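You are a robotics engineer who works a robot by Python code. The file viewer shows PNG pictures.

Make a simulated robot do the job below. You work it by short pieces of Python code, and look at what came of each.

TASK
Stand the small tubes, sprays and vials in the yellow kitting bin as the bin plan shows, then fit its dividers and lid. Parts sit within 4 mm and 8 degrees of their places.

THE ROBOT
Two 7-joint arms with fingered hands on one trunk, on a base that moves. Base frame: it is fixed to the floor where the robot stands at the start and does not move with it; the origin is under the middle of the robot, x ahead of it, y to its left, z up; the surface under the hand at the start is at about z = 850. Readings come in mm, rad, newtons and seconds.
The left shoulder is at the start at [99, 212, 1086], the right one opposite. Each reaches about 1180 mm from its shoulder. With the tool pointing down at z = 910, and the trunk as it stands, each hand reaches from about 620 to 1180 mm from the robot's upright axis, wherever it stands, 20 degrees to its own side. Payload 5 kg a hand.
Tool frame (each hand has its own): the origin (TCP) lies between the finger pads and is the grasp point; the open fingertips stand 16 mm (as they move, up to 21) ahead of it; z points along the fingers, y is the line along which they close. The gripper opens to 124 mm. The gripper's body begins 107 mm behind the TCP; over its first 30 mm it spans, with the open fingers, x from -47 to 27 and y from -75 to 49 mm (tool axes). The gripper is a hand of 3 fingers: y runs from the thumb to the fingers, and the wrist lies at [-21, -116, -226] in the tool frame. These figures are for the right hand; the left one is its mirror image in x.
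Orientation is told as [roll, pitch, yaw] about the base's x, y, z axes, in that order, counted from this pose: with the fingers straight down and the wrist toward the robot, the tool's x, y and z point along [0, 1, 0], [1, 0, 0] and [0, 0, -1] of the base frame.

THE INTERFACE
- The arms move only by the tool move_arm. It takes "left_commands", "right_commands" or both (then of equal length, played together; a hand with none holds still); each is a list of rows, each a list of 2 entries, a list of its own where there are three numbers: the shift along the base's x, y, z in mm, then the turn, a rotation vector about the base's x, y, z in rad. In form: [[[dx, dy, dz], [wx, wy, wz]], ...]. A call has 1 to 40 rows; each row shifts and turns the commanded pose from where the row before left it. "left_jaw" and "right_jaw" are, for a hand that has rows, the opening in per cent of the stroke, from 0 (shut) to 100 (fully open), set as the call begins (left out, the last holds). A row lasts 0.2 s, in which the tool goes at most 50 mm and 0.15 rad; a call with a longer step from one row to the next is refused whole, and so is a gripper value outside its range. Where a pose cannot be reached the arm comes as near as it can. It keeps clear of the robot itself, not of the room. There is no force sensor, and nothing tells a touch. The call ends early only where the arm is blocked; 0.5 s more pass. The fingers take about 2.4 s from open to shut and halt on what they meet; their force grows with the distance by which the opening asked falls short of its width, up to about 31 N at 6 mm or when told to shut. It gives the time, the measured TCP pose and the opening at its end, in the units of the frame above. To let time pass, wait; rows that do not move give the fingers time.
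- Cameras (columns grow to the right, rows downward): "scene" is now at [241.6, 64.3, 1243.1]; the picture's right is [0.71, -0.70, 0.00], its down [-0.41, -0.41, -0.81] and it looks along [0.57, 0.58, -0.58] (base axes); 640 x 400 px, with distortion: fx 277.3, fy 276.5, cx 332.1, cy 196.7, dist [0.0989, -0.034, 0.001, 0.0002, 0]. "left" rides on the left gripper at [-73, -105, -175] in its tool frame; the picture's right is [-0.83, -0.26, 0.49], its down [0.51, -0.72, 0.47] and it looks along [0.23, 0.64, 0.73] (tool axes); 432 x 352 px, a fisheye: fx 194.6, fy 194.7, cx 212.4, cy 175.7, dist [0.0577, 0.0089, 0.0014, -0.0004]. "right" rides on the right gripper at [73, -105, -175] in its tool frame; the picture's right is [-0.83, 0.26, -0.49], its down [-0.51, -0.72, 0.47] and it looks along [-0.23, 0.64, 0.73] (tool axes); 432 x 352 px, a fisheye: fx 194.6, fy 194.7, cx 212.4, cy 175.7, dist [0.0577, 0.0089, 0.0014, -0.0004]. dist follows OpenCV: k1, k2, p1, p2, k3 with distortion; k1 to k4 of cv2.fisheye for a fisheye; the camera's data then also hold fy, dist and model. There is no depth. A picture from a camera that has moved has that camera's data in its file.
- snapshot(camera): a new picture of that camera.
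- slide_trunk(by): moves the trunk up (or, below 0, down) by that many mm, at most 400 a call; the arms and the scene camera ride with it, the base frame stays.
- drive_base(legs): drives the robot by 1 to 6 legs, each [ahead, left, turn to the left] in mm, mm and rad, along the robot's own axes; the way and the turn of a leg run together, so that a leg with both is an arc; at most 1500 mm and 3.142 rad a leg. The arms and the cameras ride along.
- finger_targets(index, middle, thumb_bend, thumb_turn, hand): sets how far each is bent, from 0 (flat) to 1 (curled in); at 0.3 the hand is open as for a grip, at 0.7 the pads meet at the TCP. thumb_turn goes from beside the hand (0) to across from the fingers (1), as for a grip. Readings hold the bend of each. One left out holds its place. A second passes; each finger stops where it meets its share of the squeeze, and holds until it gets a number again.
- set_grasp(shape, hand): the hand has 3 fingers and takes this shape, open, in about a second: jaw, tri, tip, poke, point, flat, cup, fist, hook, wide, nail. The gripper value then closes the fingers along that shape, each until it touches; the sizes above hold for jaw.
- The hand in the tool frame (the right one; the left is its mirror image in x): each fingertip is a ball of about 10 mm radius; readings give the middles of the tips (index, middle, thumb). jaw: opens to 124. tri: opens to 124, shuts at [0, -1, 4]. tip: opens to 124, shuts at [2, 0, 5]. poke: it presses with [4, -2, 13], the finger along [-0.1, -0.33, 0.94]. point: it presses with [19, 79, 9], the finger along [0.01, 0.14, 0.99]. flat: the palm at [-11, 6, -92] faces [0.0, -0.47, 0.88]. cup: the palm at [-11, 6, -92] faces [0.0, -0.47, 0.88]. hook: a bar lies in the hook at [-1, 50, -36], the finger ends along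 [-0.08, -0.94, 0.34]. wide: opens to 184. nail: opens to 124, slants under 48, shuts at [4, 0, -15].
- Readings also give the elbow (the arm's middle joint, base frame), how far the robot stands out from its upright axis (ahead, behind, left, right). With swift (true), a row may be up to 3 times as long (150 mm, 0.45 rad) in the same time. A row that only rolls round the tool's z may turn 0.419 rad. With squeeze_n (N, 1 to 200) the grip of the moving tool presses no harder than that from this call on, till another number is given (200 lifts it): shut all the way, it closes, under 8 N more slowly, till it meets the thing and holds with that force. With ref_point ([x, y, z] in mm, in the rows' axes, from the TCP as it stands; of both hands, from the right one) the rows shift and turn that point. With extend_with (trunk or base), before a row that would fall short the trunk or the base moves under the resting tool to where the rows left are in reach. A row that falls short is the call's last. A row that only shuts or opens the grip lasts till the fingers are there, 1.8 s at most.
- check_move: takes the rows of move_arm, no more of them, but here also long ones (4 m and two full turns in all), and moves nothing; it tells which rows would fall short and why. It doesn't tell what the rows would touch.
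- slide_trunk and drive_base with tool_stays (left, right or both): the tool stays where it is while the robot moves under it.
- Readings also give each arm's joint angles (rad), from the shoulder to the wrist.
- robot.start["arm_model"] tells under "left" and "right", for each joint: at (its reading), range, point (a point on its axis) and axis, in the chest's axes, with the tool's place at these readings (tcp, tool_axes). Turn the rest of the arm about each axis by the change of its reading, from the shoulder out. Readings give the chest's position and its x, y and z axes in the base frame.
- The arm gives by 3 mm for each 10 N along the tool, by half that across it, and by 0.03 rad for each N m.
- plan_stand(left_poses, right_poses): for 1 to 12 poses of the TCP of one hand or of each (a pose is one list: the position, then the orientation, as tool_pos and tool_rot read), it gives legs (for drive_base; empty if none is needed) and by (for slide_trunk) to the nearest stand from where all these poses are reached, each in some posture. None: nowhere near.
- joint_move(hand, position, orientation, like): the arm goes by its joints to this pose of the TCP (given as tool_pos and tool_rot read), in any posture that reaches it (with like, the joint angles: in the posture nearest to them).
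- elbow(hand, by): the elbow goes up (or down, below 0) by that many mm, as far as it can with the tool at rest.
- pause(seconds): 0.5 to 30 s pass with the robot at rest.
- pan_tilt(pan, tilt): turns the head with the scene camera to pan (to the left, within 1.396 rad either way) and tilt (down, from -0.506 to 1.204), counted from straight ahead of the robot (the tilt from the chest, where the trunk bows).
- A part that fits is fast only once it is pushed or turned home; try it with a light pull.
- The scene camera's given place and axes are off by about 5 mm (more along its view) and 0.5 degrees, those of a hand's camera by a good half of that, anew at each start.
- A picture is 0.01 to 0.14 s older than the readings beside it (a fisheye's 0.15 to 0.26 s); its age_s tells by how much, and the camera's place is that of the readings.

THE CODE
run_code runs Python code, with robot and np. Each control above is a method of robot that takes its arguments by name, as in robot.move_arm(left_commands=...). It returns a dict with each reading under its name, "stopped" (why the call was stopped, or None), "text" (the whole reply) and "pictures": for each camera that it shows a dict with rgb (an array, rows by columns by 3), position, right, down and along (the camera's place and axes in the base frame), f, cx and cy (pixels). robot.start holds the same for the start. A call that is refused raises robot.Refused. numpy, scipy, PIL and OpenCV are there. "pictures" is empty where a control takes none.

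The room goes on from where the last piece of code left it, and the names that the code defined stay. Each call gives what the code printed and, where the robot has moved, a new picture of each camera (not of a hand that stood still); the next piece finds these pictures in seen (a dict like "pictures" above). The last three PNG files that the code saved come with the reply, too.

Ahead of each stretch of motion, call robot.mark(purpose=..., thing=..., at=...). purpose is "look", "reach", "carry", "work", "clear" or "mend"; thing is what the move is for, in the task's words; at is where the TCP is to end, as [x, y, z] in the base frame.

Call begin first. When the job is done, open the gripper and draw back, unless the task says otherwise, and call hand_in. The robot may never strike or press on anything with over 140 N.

Request:
begin()

```text
The code runs in /workdir/runs/start0.
time_s: 0.0
left_tool_pos: [383.3, 539.1, 1084.8]
left_tool_rot: [0.001, -0.001, 0.001]
left_finger_gap: 123.8
left_shape: jaw
left_bend: [0.3, 0.3, 0.3, 0.97]
left_fingertips: [[-9.0, 71.1, 4.8], [16.2, 71.0, 5.2], [0.1, -72.4, 1.5]]
left_joint angles: [0.178, 1.175, 1.433, 2.286, 1.635, -1.915, 0.342]
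left_elbow: [33.3, 666.9, 949.2]
right_tool_pos: [825.0, 106.7, 1193.3]
right_tool_rot: [-0.001, -0.002, 0.001]
right_finger_gap: 123.8
right_shape: jaw
right_bend: [0.3, 0.3, 0.3, 0.97]
right_fingertips: [[8.8, 71.3, 4.3], [-15.6, 71.7, 4.8], [0.8, -72.1, 2.3]]
right_joint angles: [2.597, 0.248, -1.417, 1.381, -1.827, 1.613, -2.033]
right_elbow: [533.0, -295.5, 1272.6]
trunk travel left (down, up): [-275.0, 288.0]
robot x, y, heading: [-0.8, 2.6, 0.003]
stands out: [921.0, 297.0, 742.0, 378.0]
chest position: [83.3, -1.1, 1097.5]
chest axes: [[0.8074, 0.0, -0.59], [0.0, 1.0, 0.0], [0.59, 0.0, 0.8074]]
head pan, tilt: [0.789, 0.623]
at 0 s; pictures: scene, right, left
```

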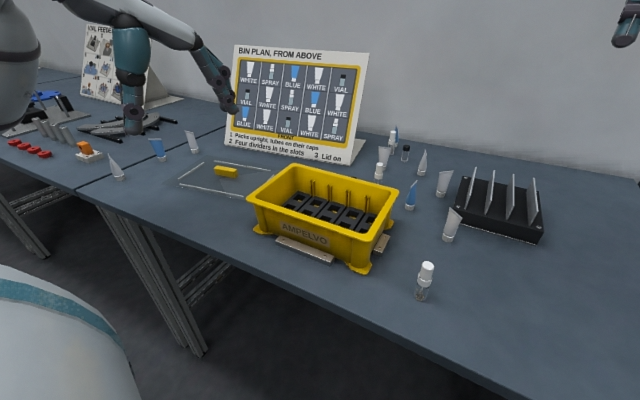

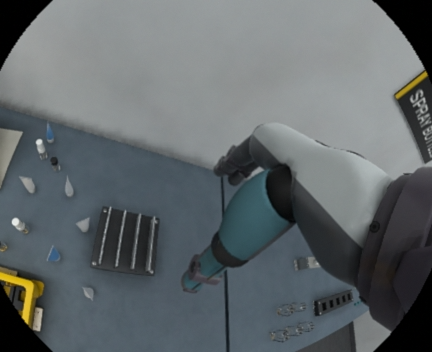

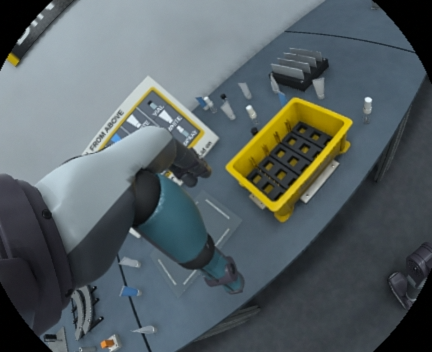

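```python
import cv2, os, json
from PIL import Image
print(os.getcwd(), os.listdir('.'))
print(robot.start.keys())
for k,v in robot.start['pictures'].items():
    print(k,{a:(b if a!='rgb' else b.shape) for a,b in v.items()})
print(robot.start['arm_model'])
def save(rgb,name,box=None,s=3):
    im=rgb if box is None else rgb[box[1]:box[3],box[0]:box[2]]
    im=cv2.resize(im,None,fx=s,fy=s,interpolation=cv2.INTER_CUBIC)
    Image.fromarray(im).save(name)
P=robot.start['pictures']
save(P['scene']['rgb'],'a.png',(215,30,385,170),7)
save(P['scene']['rgb'],'b.png',(340,110,560,310),5)
save(P['scene']['rgb'],'c.png',(80,110,410,290),4)
```

```text
/workdir/runs/start0 ['now.json', '.link', '.new', '.mark', '.shown', 'printed.txt', 'pics']
dict_keys(['stopped', 'text', 'time_s', 'left_tool_pos', 'left_tool_rot', 'left_finger_gap', 'left_shape', 'left_bend', 'left_fingertips', 'left_joint angles', 'left_elbow', 'right_tool_pos', 'right_tool_rot', 'right_finger_gap', 'right_shape', 'right_bend', 'right_fingertips', 'right_joint angles', 'right_elbow', 'trunk travel left (down, up)', 'robot x, y, heading', 'stands out', 'chest position', 'chest axes', 'head pan, tilt', 'pictures', 'arm_model'])
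scene {'position': array([ 241.6,   64.3, 1243.1]), 'right': array([ 0.7094, -0.7048,  0.    ]), 'down': array([-0.411 , -0.4137, -0.8123]), 'along': array([ 0.5725,  0.5763, -0.5832]), 'f': 277.3, 'cx': 332.1, 'cy': 196.7, 'fy': 276.5, 'dist': array([ 0.0989, -0.034 ,  0.001 ,  0.0002,  0.    ]), 'model': 'radial', 'age_s': 0.035, 'rgb': (400, 640, 3)}
right {'position': array([ 719.9,  179.6, 1366.2]), 'right': array([ 0.263 , -0.8297,  0.4923]), 'down': array([-0.7223, -0.5076, -0.4697]), 'along': array([ 0.6396, -0.232 , -0.7329]), 'f': 194.6, 'cx': 212.4, 'cy': 175.7, 'fy': 194.7, 'dist': array([ 0.0577,  0.0089,  0.0014, -0.0004]), 'model': 'fisheye', 'age_s': 0.252, 'rgb': (352, 432, 3)}
left {'position': array([ 278.2,  467.9, 1261.2]), 'right': array([-0.261 , -0.8299, -0.4933]), 'down': array([-0.721 ,  0.5074, -0.4721]), 'along': array([ 0.6419,  0.2324, -0.7306]), 'f': 194.6, 'cx': 212.4, 'cy': 175.7, 'fy': 194.7, 'dist': array([ 0.0577,  0.0089,  0.0014, -0.0004]), 'model': 'fisheye', 'age_s': 0.198, 'rgb': (352, 432, 3)}
{'left': {'at': [0.17872, 1.17391, 1.43379, 2.2869, 1.63502, -1.91515, 0.34296], 'range': [[-1.15192, 2.96706], [-0.40143, 2.56563], [-2.56563, 2.56563], [0.03491, 2.51327], [-2.86234, 2.86234], [-2.00713, 2.00713], [-3.00197, 3.00197]], 'point': [[20.0, 127.9, 0.0], [20.0, 211.7, 0.0], [29.9, 344.1, -54.6], [51.9, 666.7, -148.8], [43.7, 656.0, -3.6], [23.8, 560.9, 280.5], [76.5, 560.9, 264.6]], 'axis': [[0.0, -1.0, 0.0], [0.9841, 0.0, 0.1777], [-0.0687, -0.9223, 0.3804], [0.9972, -0.0528, 0.0521], [0.0662, 0.3166, -0.9462], [-0.0974, -0.9417, -0.3219], [-0.9571, 0.0, 0.2898]], 'slides': [False, False, False, False, False, False, False], 'tcp': [250.4, 539.6, 166.7], 'tool_axes': [[0.0, 1.0, 0.0001], [0.8074, -0.0001, 0.59], [0.59, 0.0001,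 -0.8074]]}, 'right': {'at': [2.59653, 0.24749, -1.41651, 1.37986, -1.82719, 1.61216, -2.03331], 'range': [[-1.15192, 2.96706], [-0.40143, 2.56563], [-2.56563, 2.56563], [0.03491, 2.51327], [-2.86234, 2.86234], [-2.00713, 2.00713], [-3.00197, 3.00197]], 'point': [[20.0, -128.0, 0.0], [20.0, -211.7, 0.0], [92.1, -246.9, 119.0], [260.2, -294.5, 406.9], [290.7, -183.3, 496.2], [317.6, 85.2, 627.9], [370.2, 85.2, 612.0]], 'axis': [[0.0, -1.0, 0.0], [0.8551, 0.0, -0.5184], [0.5026, -0.2449, 0.8291], [-0.8645, -0.1489, 0.4801], [0.0896, 0.8942, 0.4387], [-0.2593, 0.4462, -0.8566], [0.9571, 0.0, -0.2897]], 'slides': [False, False, False, False, False, False, False], 'tcp': [544.1, 106.5, 514.2], 'tool_axes': [[0.0001, 1.0, 0.0001], [0.8074, -0.0001, 0.59], [0.59, 0.0, -0.8074]]}}
at 0 s; pictures: a.png, b.png, c.png
```

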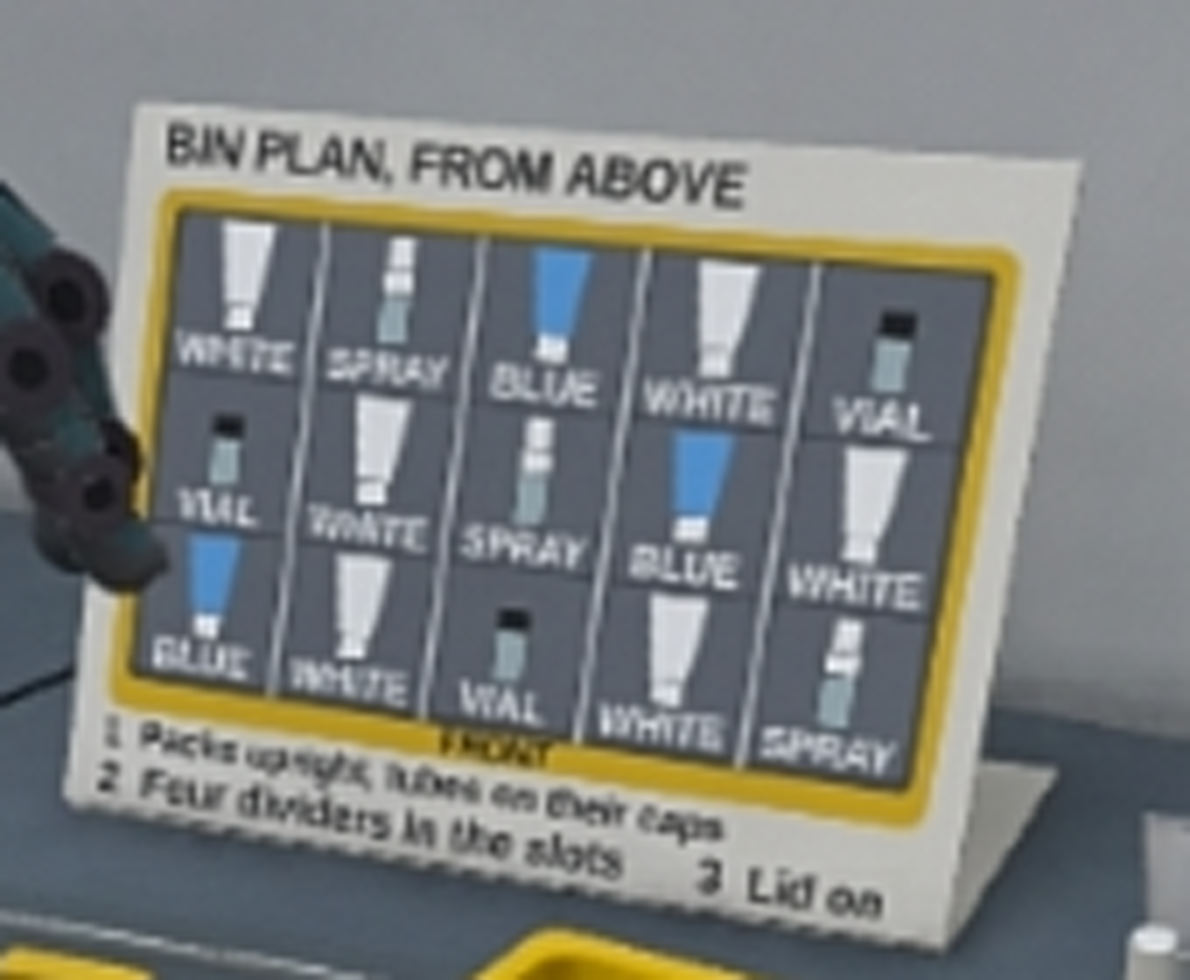

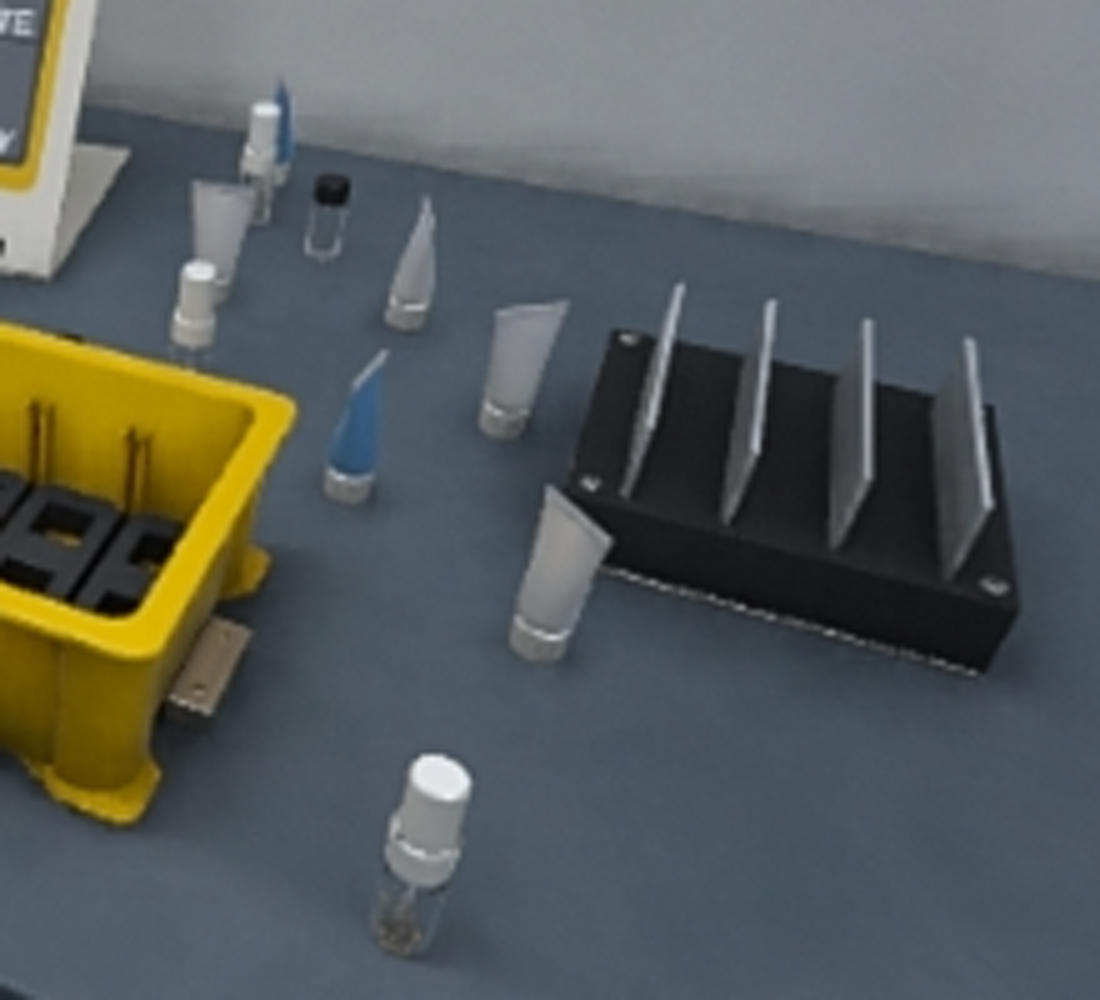

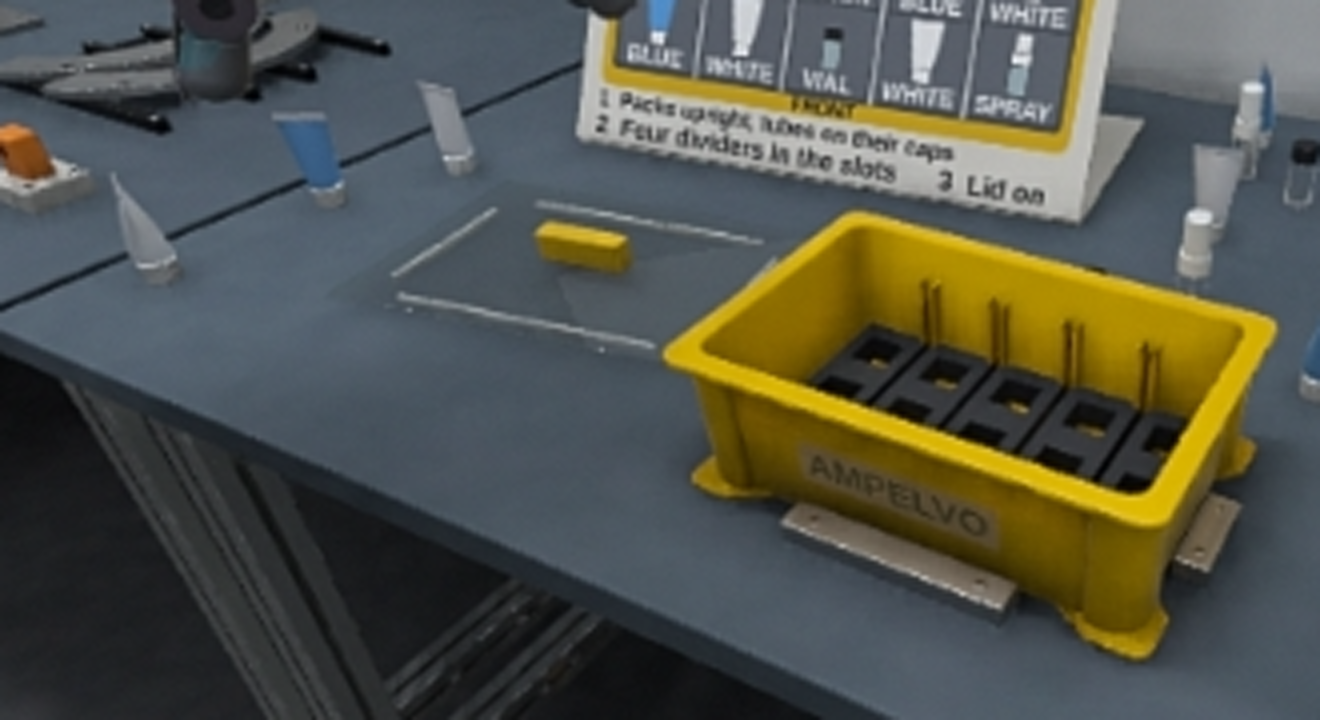

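```python
lib = r'''
import numpy as np, cv2
from PIL import Image
from scipy.spatial.transform import Rotation as Rot
def Kof(c): return np.array([[c['f'],0,c['cx']],[0,c['fy'],c['cy']],[0,0,1.]])
def Rof(c):
    M=np.array([c['right'],c['down'],c['along']],float)
    u,s,vt=np.linalg.svd(M); return u@vt
def proj(c,X):
    X=np.asarray(X,float); sh=X.shape[:-1]
    Y=(X.reshape(-1,3)-c['position'])@Rof(c).T
    d=c['dist']
    if c['model']=='fisheye':
        r=np.hypot(Y[:,0],Y[:,1])+1e-12; th=np.arctan2(r,Y[:,2])
        td=th*(1+d[0]*th**2+d[1]*th**4+d[2]*th**6+d[3]*th**8)
        x=Y[:,0]/r*td; y=Y[:,1]/r*td
    else:
        z=np.maximum(Y[:,2],1e-6); a=Y[:,0]/z; b=Y[:,1]/z; r2=a*a+b*b
        r2c=np.minimum(r2,2.5)
        k=1+d[0]*r2c+d[1]*r2c**2+d[4]*r2c**3
        x=a*k+2*d[2]*a*b+d[3]*(r2+2*a*a); y=b*k+d[2]*(r2+2*b*b)+2*d[3]*a*b
    return np.stack([c['f']*x+c['cx'],c['fy']*y+c['cy']],-1).reshape(*sh,2)
def ray(c,uv):
    uv=np.asarray(uv,float).reshape(-1,2); d=c['dist']
    x=(uv[:,0]-c['cx'])/c['f']; y=(uv[:,1]-c['cy'])/c['fy']
    if c['model']=='fisheye':
        td=np.hypot(x,y)+1e-12; th=td.copy()
        for i in range(20): th=td/(1+d[0]*th**2+d[1]*th**4+d[2]*th**6+d[3]*th**8)
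        v=np.stack([x/td*np.sin(th),y/td*np.sin(th),np.cos(th)],-1)
    else:
        a,b=x.copy(),y.copy()
        for i in range(40):
            r2=a*a+b*b; k=1+d[0]*r2+d[1]*r2**2+d[4]*r2**3
            a,b=(x-2*d[2]*a*b-d[3]*(r2+2*a*a))/k,(y-d[2]*(r2+2*b*b)-2*d[3]*a*b)/k
        v=np.stack([a,b,np.ones_like(a)],-1); v/=np.linalg.norm(v,axis=1)[:,None]
    return v@Rof(c)
def onz(c,uv,z):
    v=ray(c,uv); t=(z-c['position'][2])/v[:,2]
    return np.squeeze(c['position']+v*t[:,None])
def tri(obs):
    A=np.zeros((3,3)); b=np.zeros(3)
    for c,uv in obs:
        v=ray(c,uv)[0]; M=np.eye(3)-np.outer(v,v); A+=M; b+=M@c['position']
    X=np.linalg.solve(A,b)
    return X,[float(np.linalg.norm(proj(c,X)-uv)) for c,uv in obs]
def topview(c,z,xr,yr,s=2,grid=50):
    xs=np.arange(xr[1],xr[0],-1/s); ys=np.arange(yr[1],yr[0],-1/s)
    X=np.stack(list(np.meshgrid(xs,ys,indexing='ij'))+[np.full((len(xs),len(ys)),z)],-1)
    uv=proj(c,X).astype(np.float32)
    im=cv2.remap(c['rgb'],uv[...,0],uv[...,1],cv2.INTER_CUBIC)
    if grid:
        for x in range(int(np.ceil(xr[0]/grid)*grid),int(xr[1])+1,grid):
            r=int((xr[1]-x)*s); cv2.line(im,(0,r),(12,r),(255,0,0),1); cv2.putText(im,str(x),(14,r+4),0,0.4,(255,60,60),1)
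            for y in range(int(np.ceil(yr[0]/grid)*grid),int(yr[1])+1,grid):
                cv2.circle(im,(int((yr[1]-y)*s),r),1,(255,0,0),-1)
        for y in range(int(np.ceil(yr[0]/grid)*grid),int(yr[1])+1,grid):
            q=int((yr[1]-y)*s); cv2.line(im,(q,0),(q,12),(255,0,0),1); cv2.putText(im,str(y),(q-12,24),0,0.4,(255,60,60),1)
    return im
def crop(rgb,box,s,ticks=10,gamma=1):
    x0,y0,x1,y1=box
    M=np.array([[s,0,-x0*s],[0,s,-y0*s]],float)
    im=cv2.warpAffine(rgb,M,(int((x1-x0)*s),int((y1-y0)*s)),flags=cv2.INTER_CUBIC)
    if gamma!=1: im=(255*(im/255.)**gamma).astype(np.uint8)
    if ticks:
        for x in range(int(np.ceil(x0/ticks)*ticks),int(x1),ticks):
            q=int((x-x0)*s); cv2.line(im,(q,0),(q,8),(255,0,0),1); cv2.putText(im,str(x),(q-10,20),0,0.35,(255,60,60),1)
        for y in range(int(np.ceil(y0/ticks)*ticks),int(y1),ticks):
            q=int((y-y0)*s); cv2.line(im,(0,q),(8,q),(255,0,0),1); cv2.putText(im,str(y),(10,q+4),0,0.35,(255,60,60),1)
    return im
def wr(im,name): Image.fromarray(im).save(name)
'''
open('lib.py','w').write(lib); exec(lib)
S0=P['scene']; R0=P['right']; L0=P['left']
wr(topview(S0,850,(200,1100),(-100,1100),1),'a.png')
wr(crop(R0['rgb'],(0,100,180,352),5),'b.png')
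wr(crop(L0['rgb'],(180,30,400,240),5),'c.png')
```

```text
at 0 s; pictures: a.png, b.png, c.png
```

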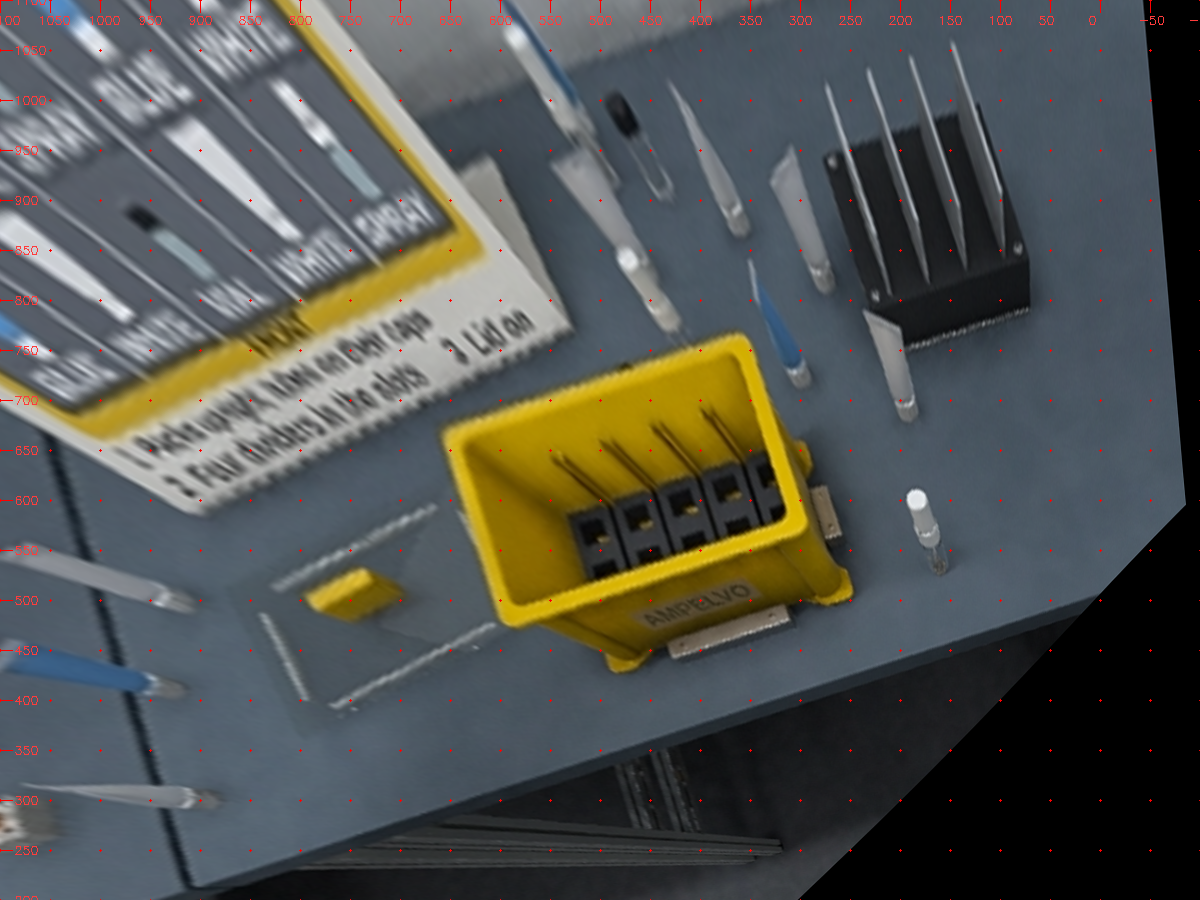

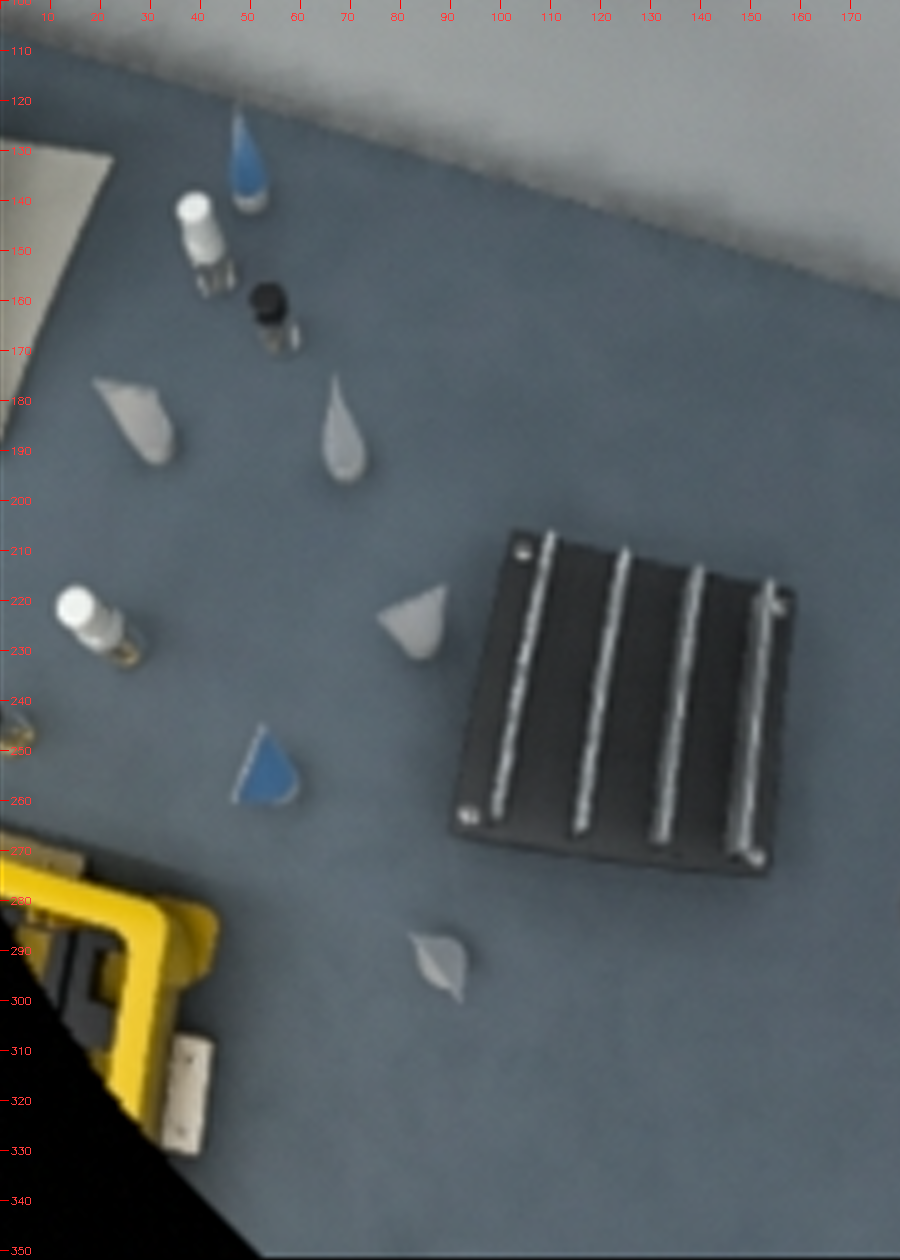

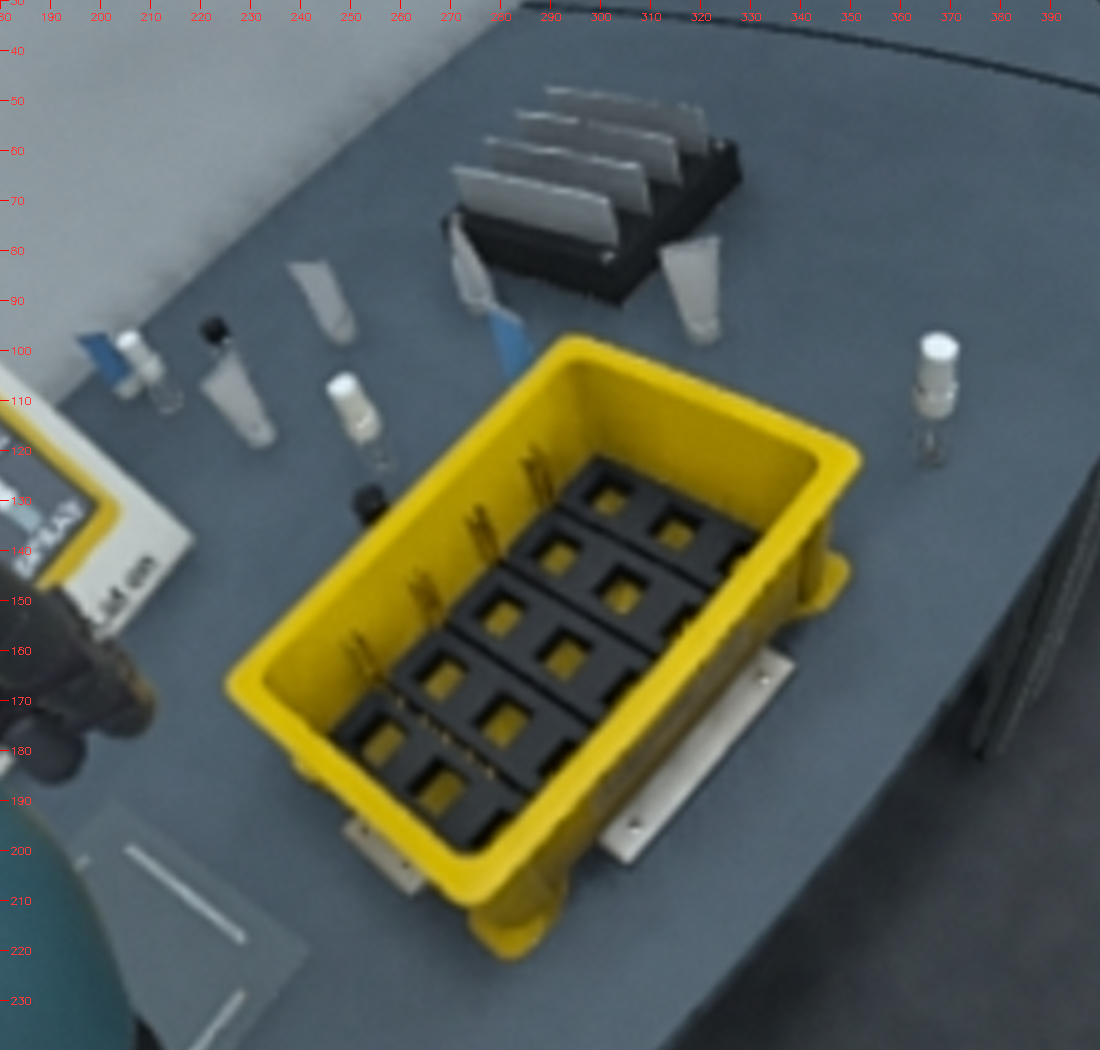

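```python
wr(crop(L0['rgb'],(40,150,280,352),5),'a.png')
wr(crop(S0['rgb'],(0,60,260,220),5),'b.png')
wr(crop(R0['rgb'],(0,0,432,352),3,ticks=20),'c.png')
```

```text
at 0 s; pictures: a.png, b.png, c.png
```

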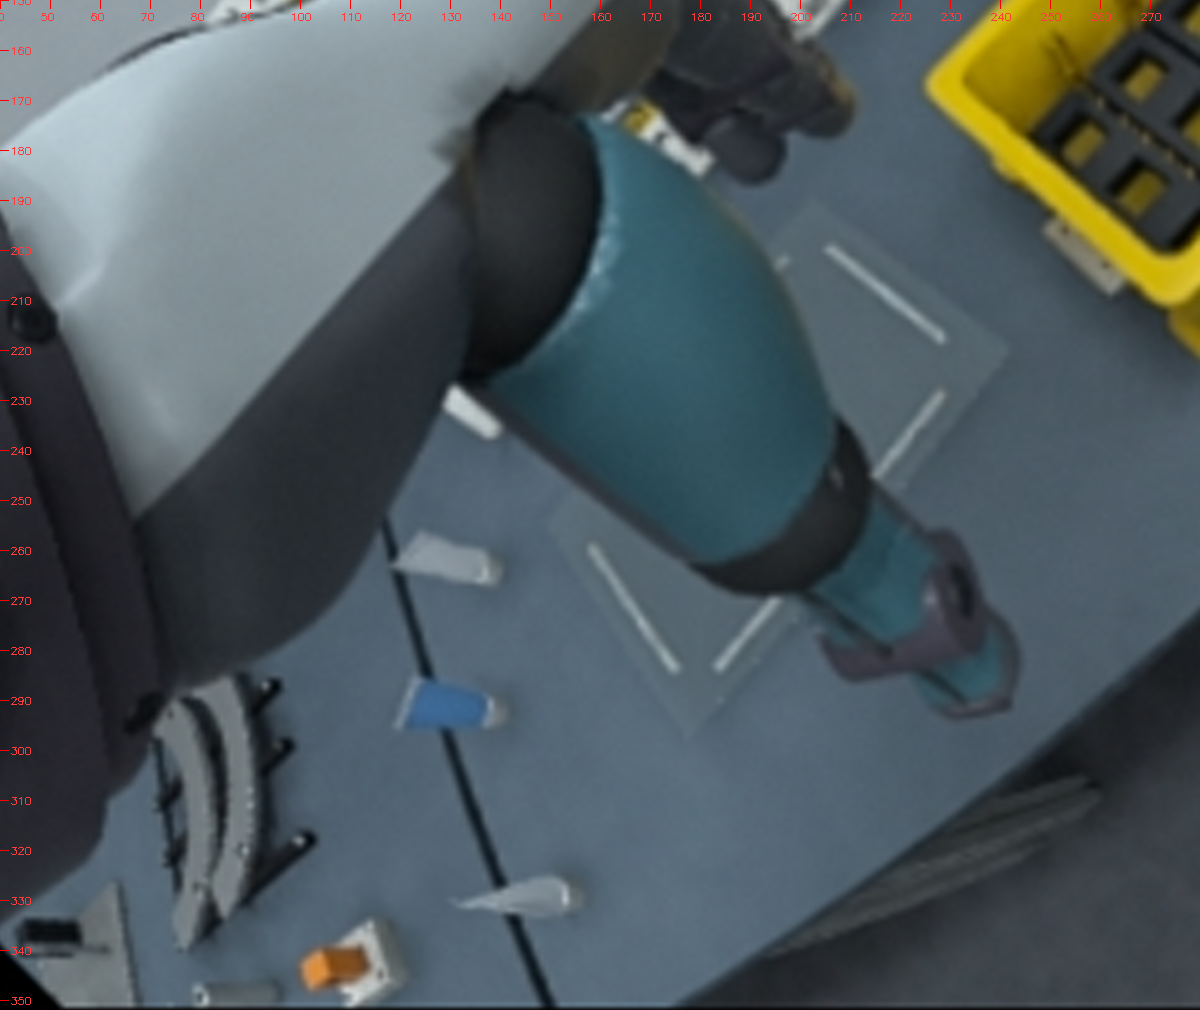

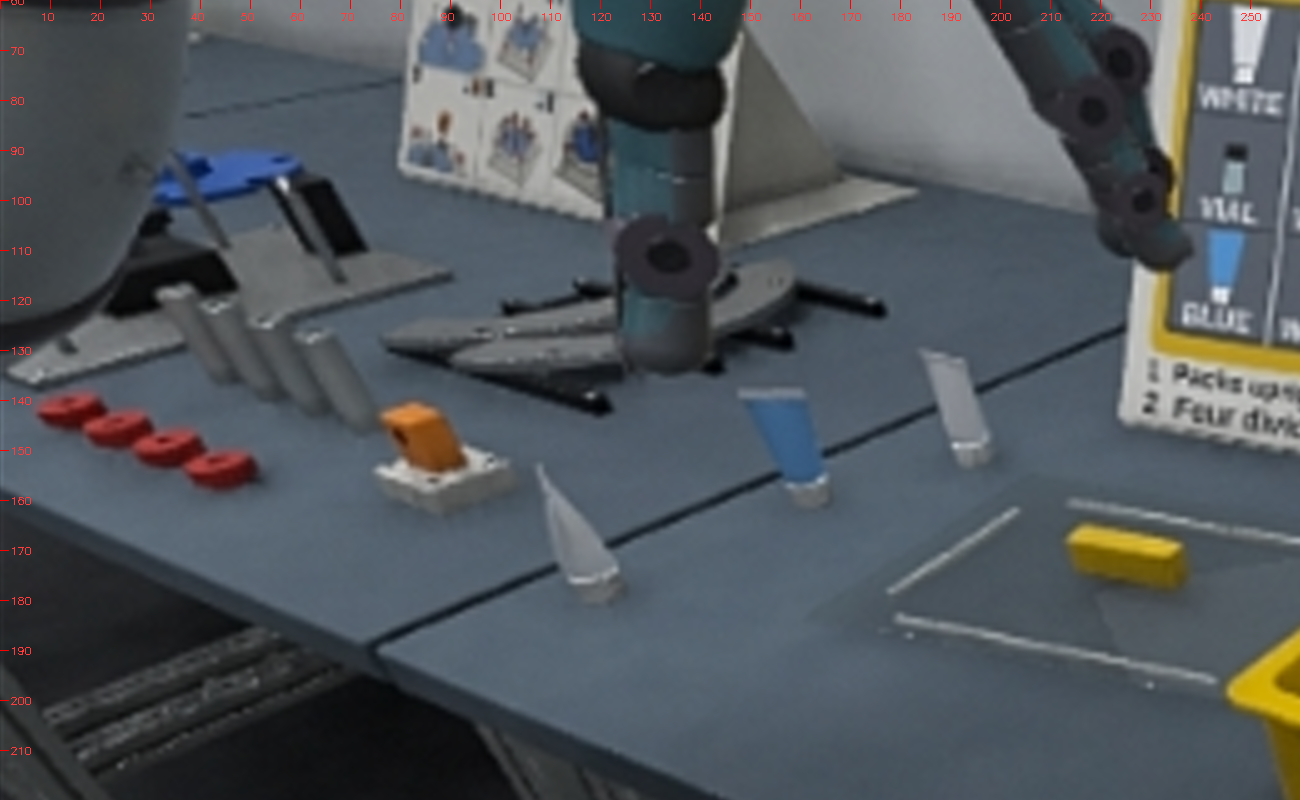

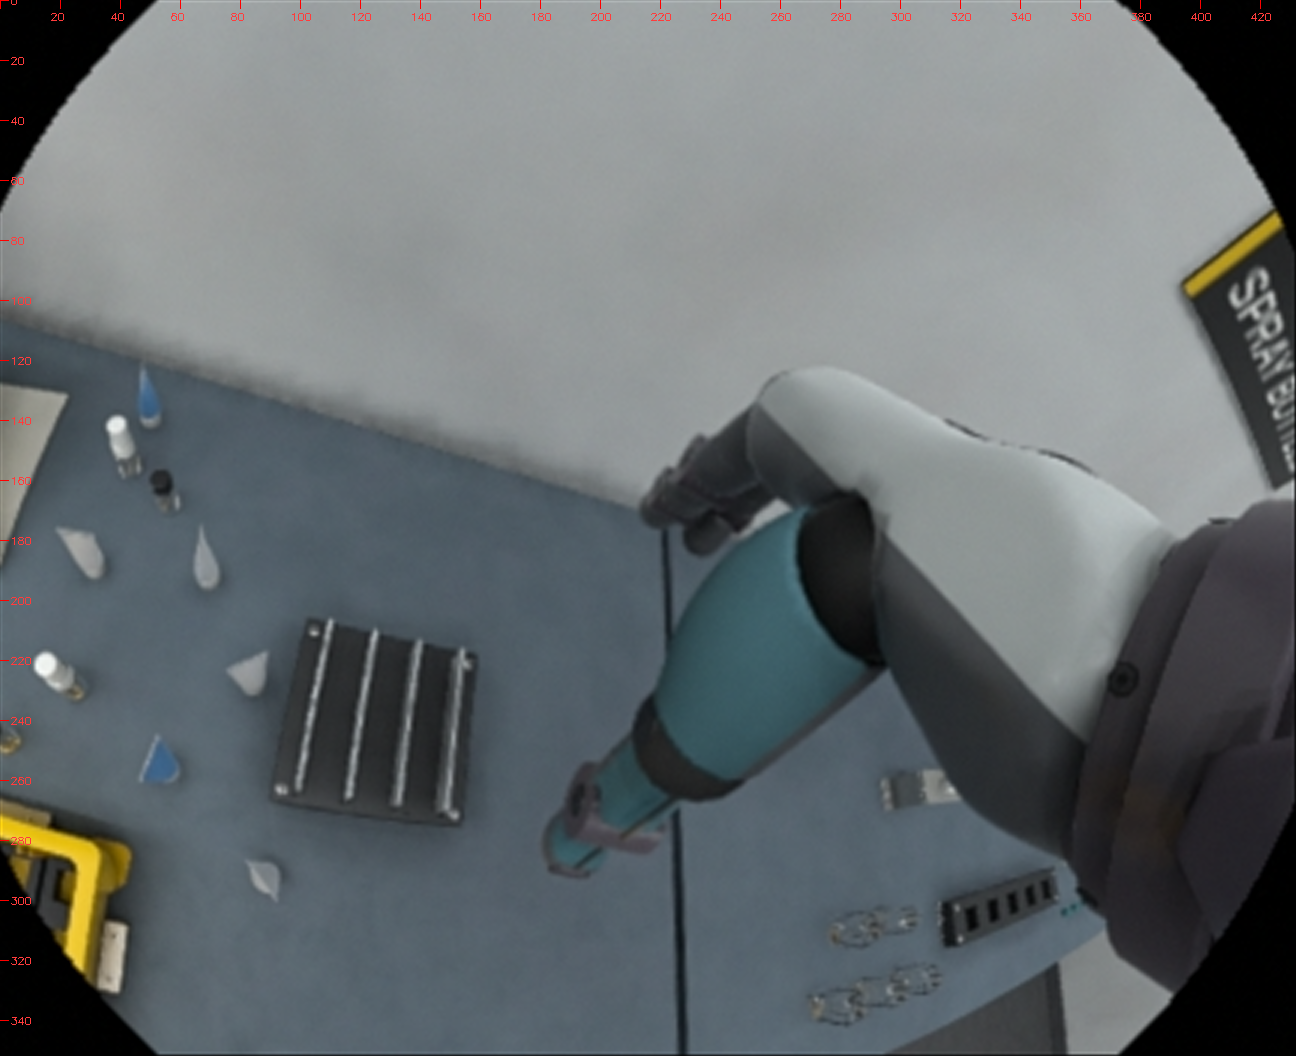

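```python
np.set_printoptions(precision=1,suppress=True,linewidth=160)
obs={'sprayF':[(S0,(427.6,265.0)),(L0,(367.6,99.4))],
'sprayM':[(S0,(379.2,164.0)),(R0,(15,221)),(L0,(248.6,107))],
'sprayB':[(S0,(392.6,131.6)),(R0,(38.6,141.6)),(L0,(205.6,98))],
'vialB':[(S0,(406,146.2)),(R0,(53.6,159.6)),(L0,(222.6,95.4))],
'scrBL':[(S0,(465.2,177.4)),(R0,(104.6,210.2))],
'scrFL':[(S0,(457.6,206.4)),(R0,(93.6,263)),(L0,(301.4,81.6))],
'scrFR':[(S0,(538.4,226.6)),(R0,(151.4,271.6)),(L0,(324,59))]}
for k,o in obs.items():
    X,e=tri(o); print(k,X,np.array(e))
wr(crop(S0['rgb'],(240,155,410,285),7),'a.png')
wr(crop(L0['rgb'],(220,90,360,230),8),'b.png')
wr(crop(R0['rgb'],(0,200,170,340),7),'c.png')
```

```text
sprayF [538.2 164.  914.3] [1.9 1.2]
sprayM [728.5 402.9 919.6] [2.3 1.5 1.4]
sprayB [911.1 496.4 918.8] [2.5 1.7 1.5]
vialB [904.4 441.2 893. ] [2.4 1.5 1.3]
scrBL [863.  249.9 892.1] [1.8 1.6]
scrFL [746.7 214.4 885.3] [3.6 1.7 1.6]
scrFR [788.2  86.5 886.5] [4.9 1.7 1.6]
at 0 s; pictures: a.png, b.png, c.png
```

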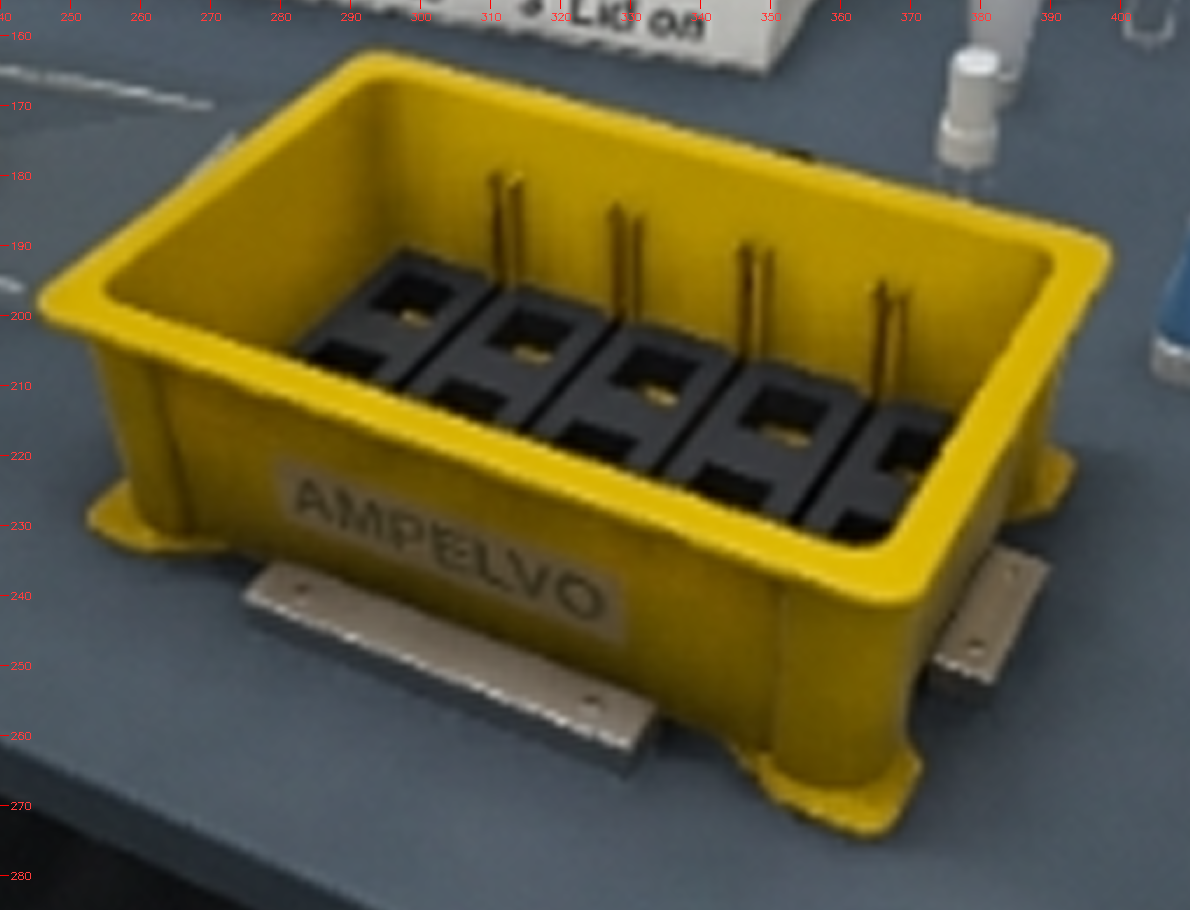

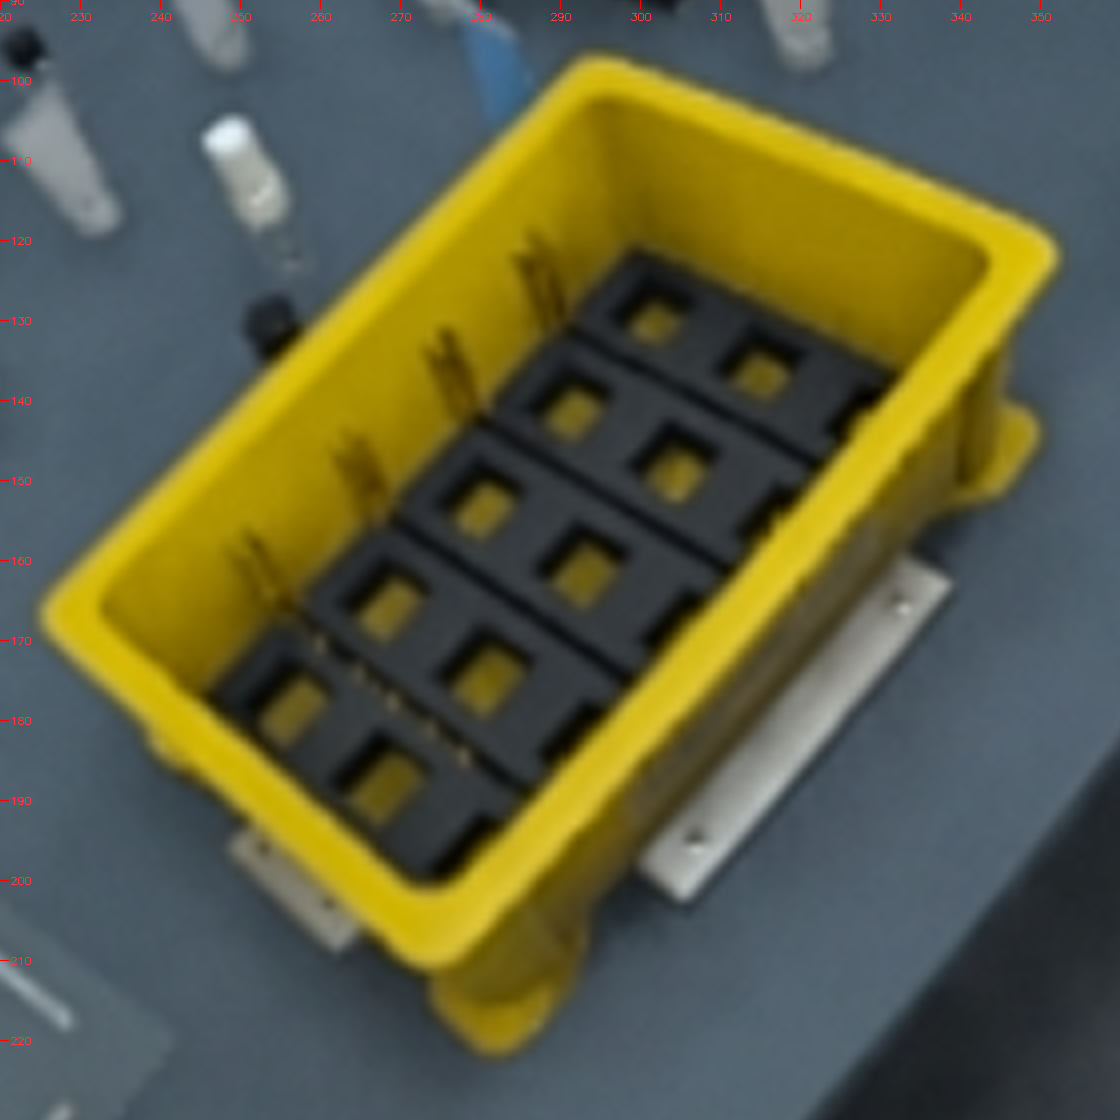

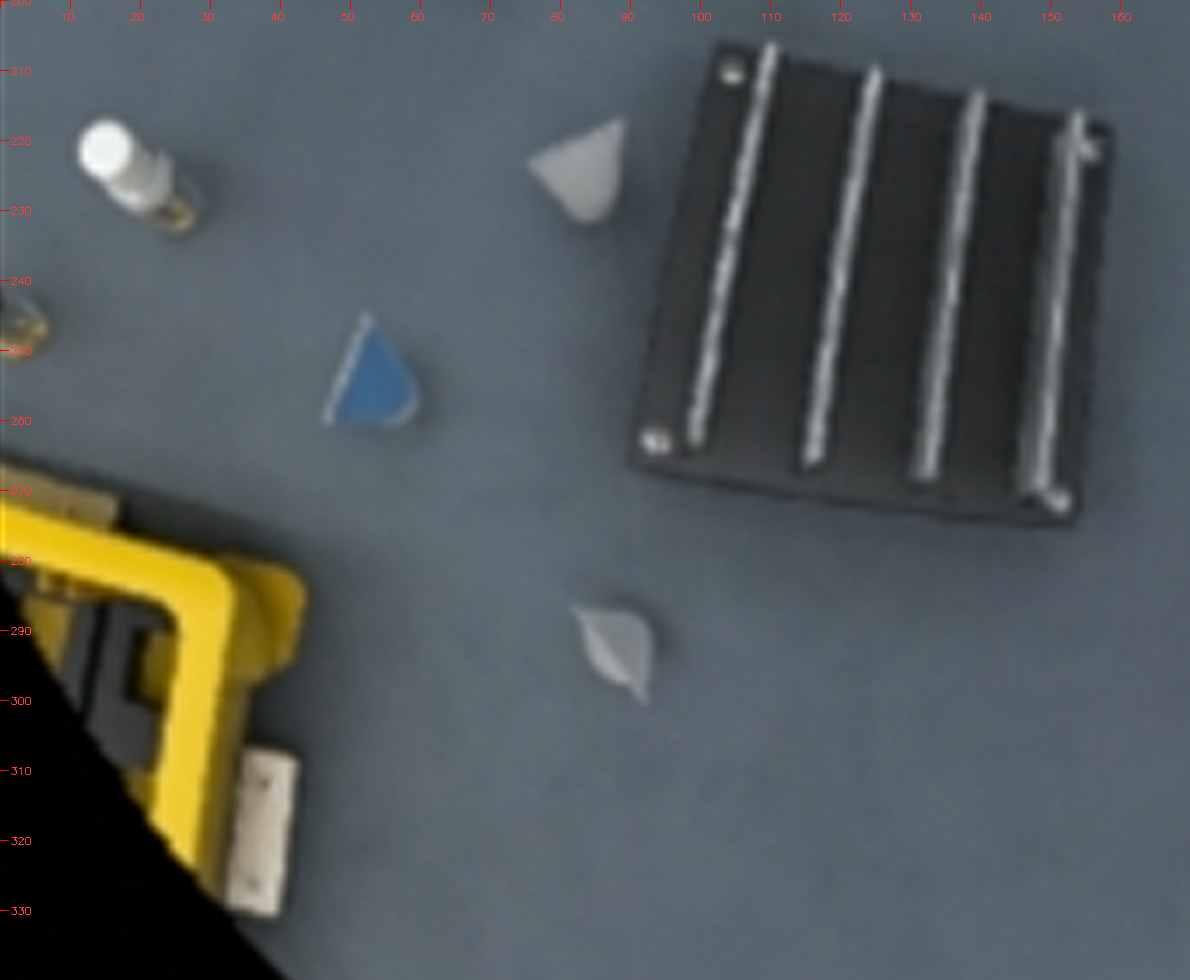

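```python
from scipy.optimize import least_squares
def A(p,o,s): return (o[0]+p[0]/s,o[1]+p[1]/s)
sa=lambda x,y:(S0,A((x,y),(240,155),7))
lb=lambda x,y:(L0,A((x,y),(220,90),8))
rc=lambda x,y:(R0,A((x,y),(0,200),7))
obs.update({'fcl':[sa(302,589),lb(695,840)],'fcr':[sa(592,700),lb(902,604)],
'rcb':[sa(1012,571),rc(264,781)],'rcf':[sa(977,645),rc(254,882)],
'fcFL':[sa(245,597),lb(683,902)],'fcFR':[sa(632,750),lb(951,586)],
'b1':[sa(414,293),lb(281,698)],'b2':[sa(528,330),lb(385,598)],'b3':[sa(654,369),lb(478,500)],'b4':[sa(786,412),lb(571,402)],
'rimBR':[sa(1108,245),lb(592,54),rc(226,572)],'rimFR':[sa(893,598),lb(1057,252)],'rimFL':[sa(39,298),lb(424,962)],'rimBL':[sa(372,54),lb(41,616)],
'W_a':[(S0,(108.0,153.0)),(L0,(130.4,330.8))],
'B_al':[(S0,(147.8,138.0)),(L0,(118.6,295.6))],'B_ar':[(S0,(161.0,137.8)),(L0,(123.4,285.4))],
'W_bl':[(S0,(183.8,129.8)),(L0,(118.0,263.6))],'W_br':[(S0,(192.6,131.4)),(L0,(123.8,256.4))],
'signFL':[(S0,(224.2,144.4)),(L0,(138.6,237.6))],'signFR':[(S0,(349.6,165.4)),(L0,(218.8,137.6))],
'signBR':[(S0,(365.6,139.4)),(R0,(22.6,131.2))],
})
def corr(c,p):
    c=dict(c); M=Rof(c)
    c['position']=c['position']+M.T@p[:3]
    M2=Rot.from_rotvec(p[3:]).as_matrix().T@M
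    c['right'],c['down'],c['along']=M2
    return c
names=list(obs); cams=[S0,L0,R0]
def idx(c): return [i for i,k in enumerate(cams) if k is c][0]
X0=np.array([tri(obs[n])[0] for n in names])
sig=np.array([[3,3,5,.005,.005,.005],[2,2,3,.004,.004,.004],[2,2,3,.004,.004,.004]])
def res(p):
    cp=p[:18].reshape(3,6); X=p[18:].reshape(-1,3)
    cc=[corr(c,q) for c,q in zip(cams,cp)]
    r=[(cp/sig).ravel()]
    for n,x in zip(names,X):
        for c,uv in obs[n]: r.append((proj(cc[idx(c)],x)-uv)/0.4)
    return np.concatenate(r)
sol=least_squares(res,np.r_[np.zeros(18),X0.ravel()],loss='soft_l1')
cp=sol.x[:18].reshape(3,6); print(cp[:,:3],np.degrees(cp[:,3:])*10)
cc=[corr(c,q) for c,q in zip(cams,cp)]
for n,x in zip(names,sol.x[18:].reshape(-1,3)):
    print(n,x,np.array([np.linalg.norm(proj(cc[idx(c)],x)-uv) for c,uv in obs[n]]))
```

```text
[[-4.5  2.9  2.1]
 [ 0.2 -1.1  0.6]
 [ 0.4 -0.5 -1. ]] [[ 0.8 -3.5 -0. ]
 [ 0.2  3.6  0.2]
 [ 0.7 -0.2 -0.5]]
sprayF [529.9 167.3 919.5] [0.1 0.1]
sprayM [725. 404. 919.] [0.3 0.1 0.3]
sprayB [907.1 497.1 918.5] [0.  0.1 0.1]
vialB [900.6 442.3 892.7] [0.1 0.1 0.1]
scrBL [864.8 255.4 884.8] [0. 0.]
scrFL [743.4 215.7 885.1] [0.1 0.1 0.3]
scrFR [785.3  87.9 886.2] [0.2 0.2 0.3]
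fcl [441.8 409.3 863.6] [0.2 0.2]
fcr [469.4 323.6 864.1] [0.1 0.1]
rcb [586.  278.  862.1] [0. 0.]
rcf [556.5 267.3 862.4] [0.1 0.1]
fcFL [430.2 420.4 860.6] [0. 0.]
fcFR [467.9 307.4 859.8] [0.1 0.1]
b1 [545.2 488.6 870.4] [0. 0.]
b2 [556.9 446.2 871.3] [0.1 0.2]
b3 [572.3 405.2 869.6] [0.3 0.3]
b4 [586.  362.5 869.3] [0.2 0.3]
rimBR [647.5 299.4 932.1] [0.3 0.5 0.2]
rimFR [494.6 251.4 933.3] [0.1 0.2]
rimFL [420.3 484.8 934. ] [0.1 0.1]
rimBL [569.7 533.7 931.6] [0.1 0.1]
W_a [295.1 896.4 920.4] [0.1 0.1]
B_al [390.1 929.6 920.3] [0.1 0.1]
B_ar [413.2 903.3 921.9] [0.3 0.3]
W_bl [480.1 923.6 920.7] [0. 0.]
W_br [492.8 895.  921. ] [0. 0.]
signFL [572.4 898.2 854.8] [0.1 0.1]
signFR [760.8 529.  852.1] [0.2 0.2]
signBR [932.2 614.1 850.2] [0.1 0.1]
at 0 s; pictures: none, as the robot has not moved
```

```python
Sc,Lc,Rc=cc
TH=np.radians(17.9)
def frame(th): return np.array([[np.cos(th),np.sin(th),0],[-np.sin(th),np.cos(th),0],[0,0,1]])
def binview(c,z,C,th,ur,vr,s=4,grid=10,gamma=1):
    F=frame(th)
    us=np.arange(ur[1],ur[0],-1/s); vs=np.arange(vr[1],vr[0],-1/s)
    U,V=np.meshgrid(us,vs,indexing='ij')
    X=np.array([C[0],C[1],z])+U[...,None]*F[0]+V[...,None]*F[1]
    uv=proj(c,X).astype(np.float32)
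    im=cv2.remap(c['rgb'],uv[...,0],uv[...,1],cv2.INTER_CUBIC)
    if gamma!=1: im=(255*(im/255.)**gamma).astype(np.uint8)
    if grid:
        for x in range(int(np.ceil(ur[0]/grid)*grid),int(ur[1])+1,grid):
            r=int((ur[1]-x)*s); cv2.putText(im,str(x),(2,r+4),0,0.35,(255,60,60),1)
            for y in range(int(np.ceil(vr[0]/grid)*grid),int(vr[1])+1,grid):
                q=int((vr[1]-y)*s)
                if r<im.shape[0] and q<im.shape[1]: im[r,q]=(255,0,0)
        for y in range(int(np.ceil(vr[0]/grid)*grid),int(vr[1])+1,grid):
            q=int((vr[1]-y)*s); cv2.putText(im,str(y),(q-10,12),0,0.35,(255,60,60),1)
    return im
C=np.array([533,392.3])
wr(binview(Lc,870,C,TH,(-100,100),(-140,140),4,gamma=.7),'a.png')
wr(binview(Lc,934,C,TH,(-100,100),(-140,140),4),'b.png')
wr(binview(Sc,934,C,TH,(-100,100),(-140,140),4),'c.png')
```

```text
at 0 s; pictures: a.png, b.png, c.png
```

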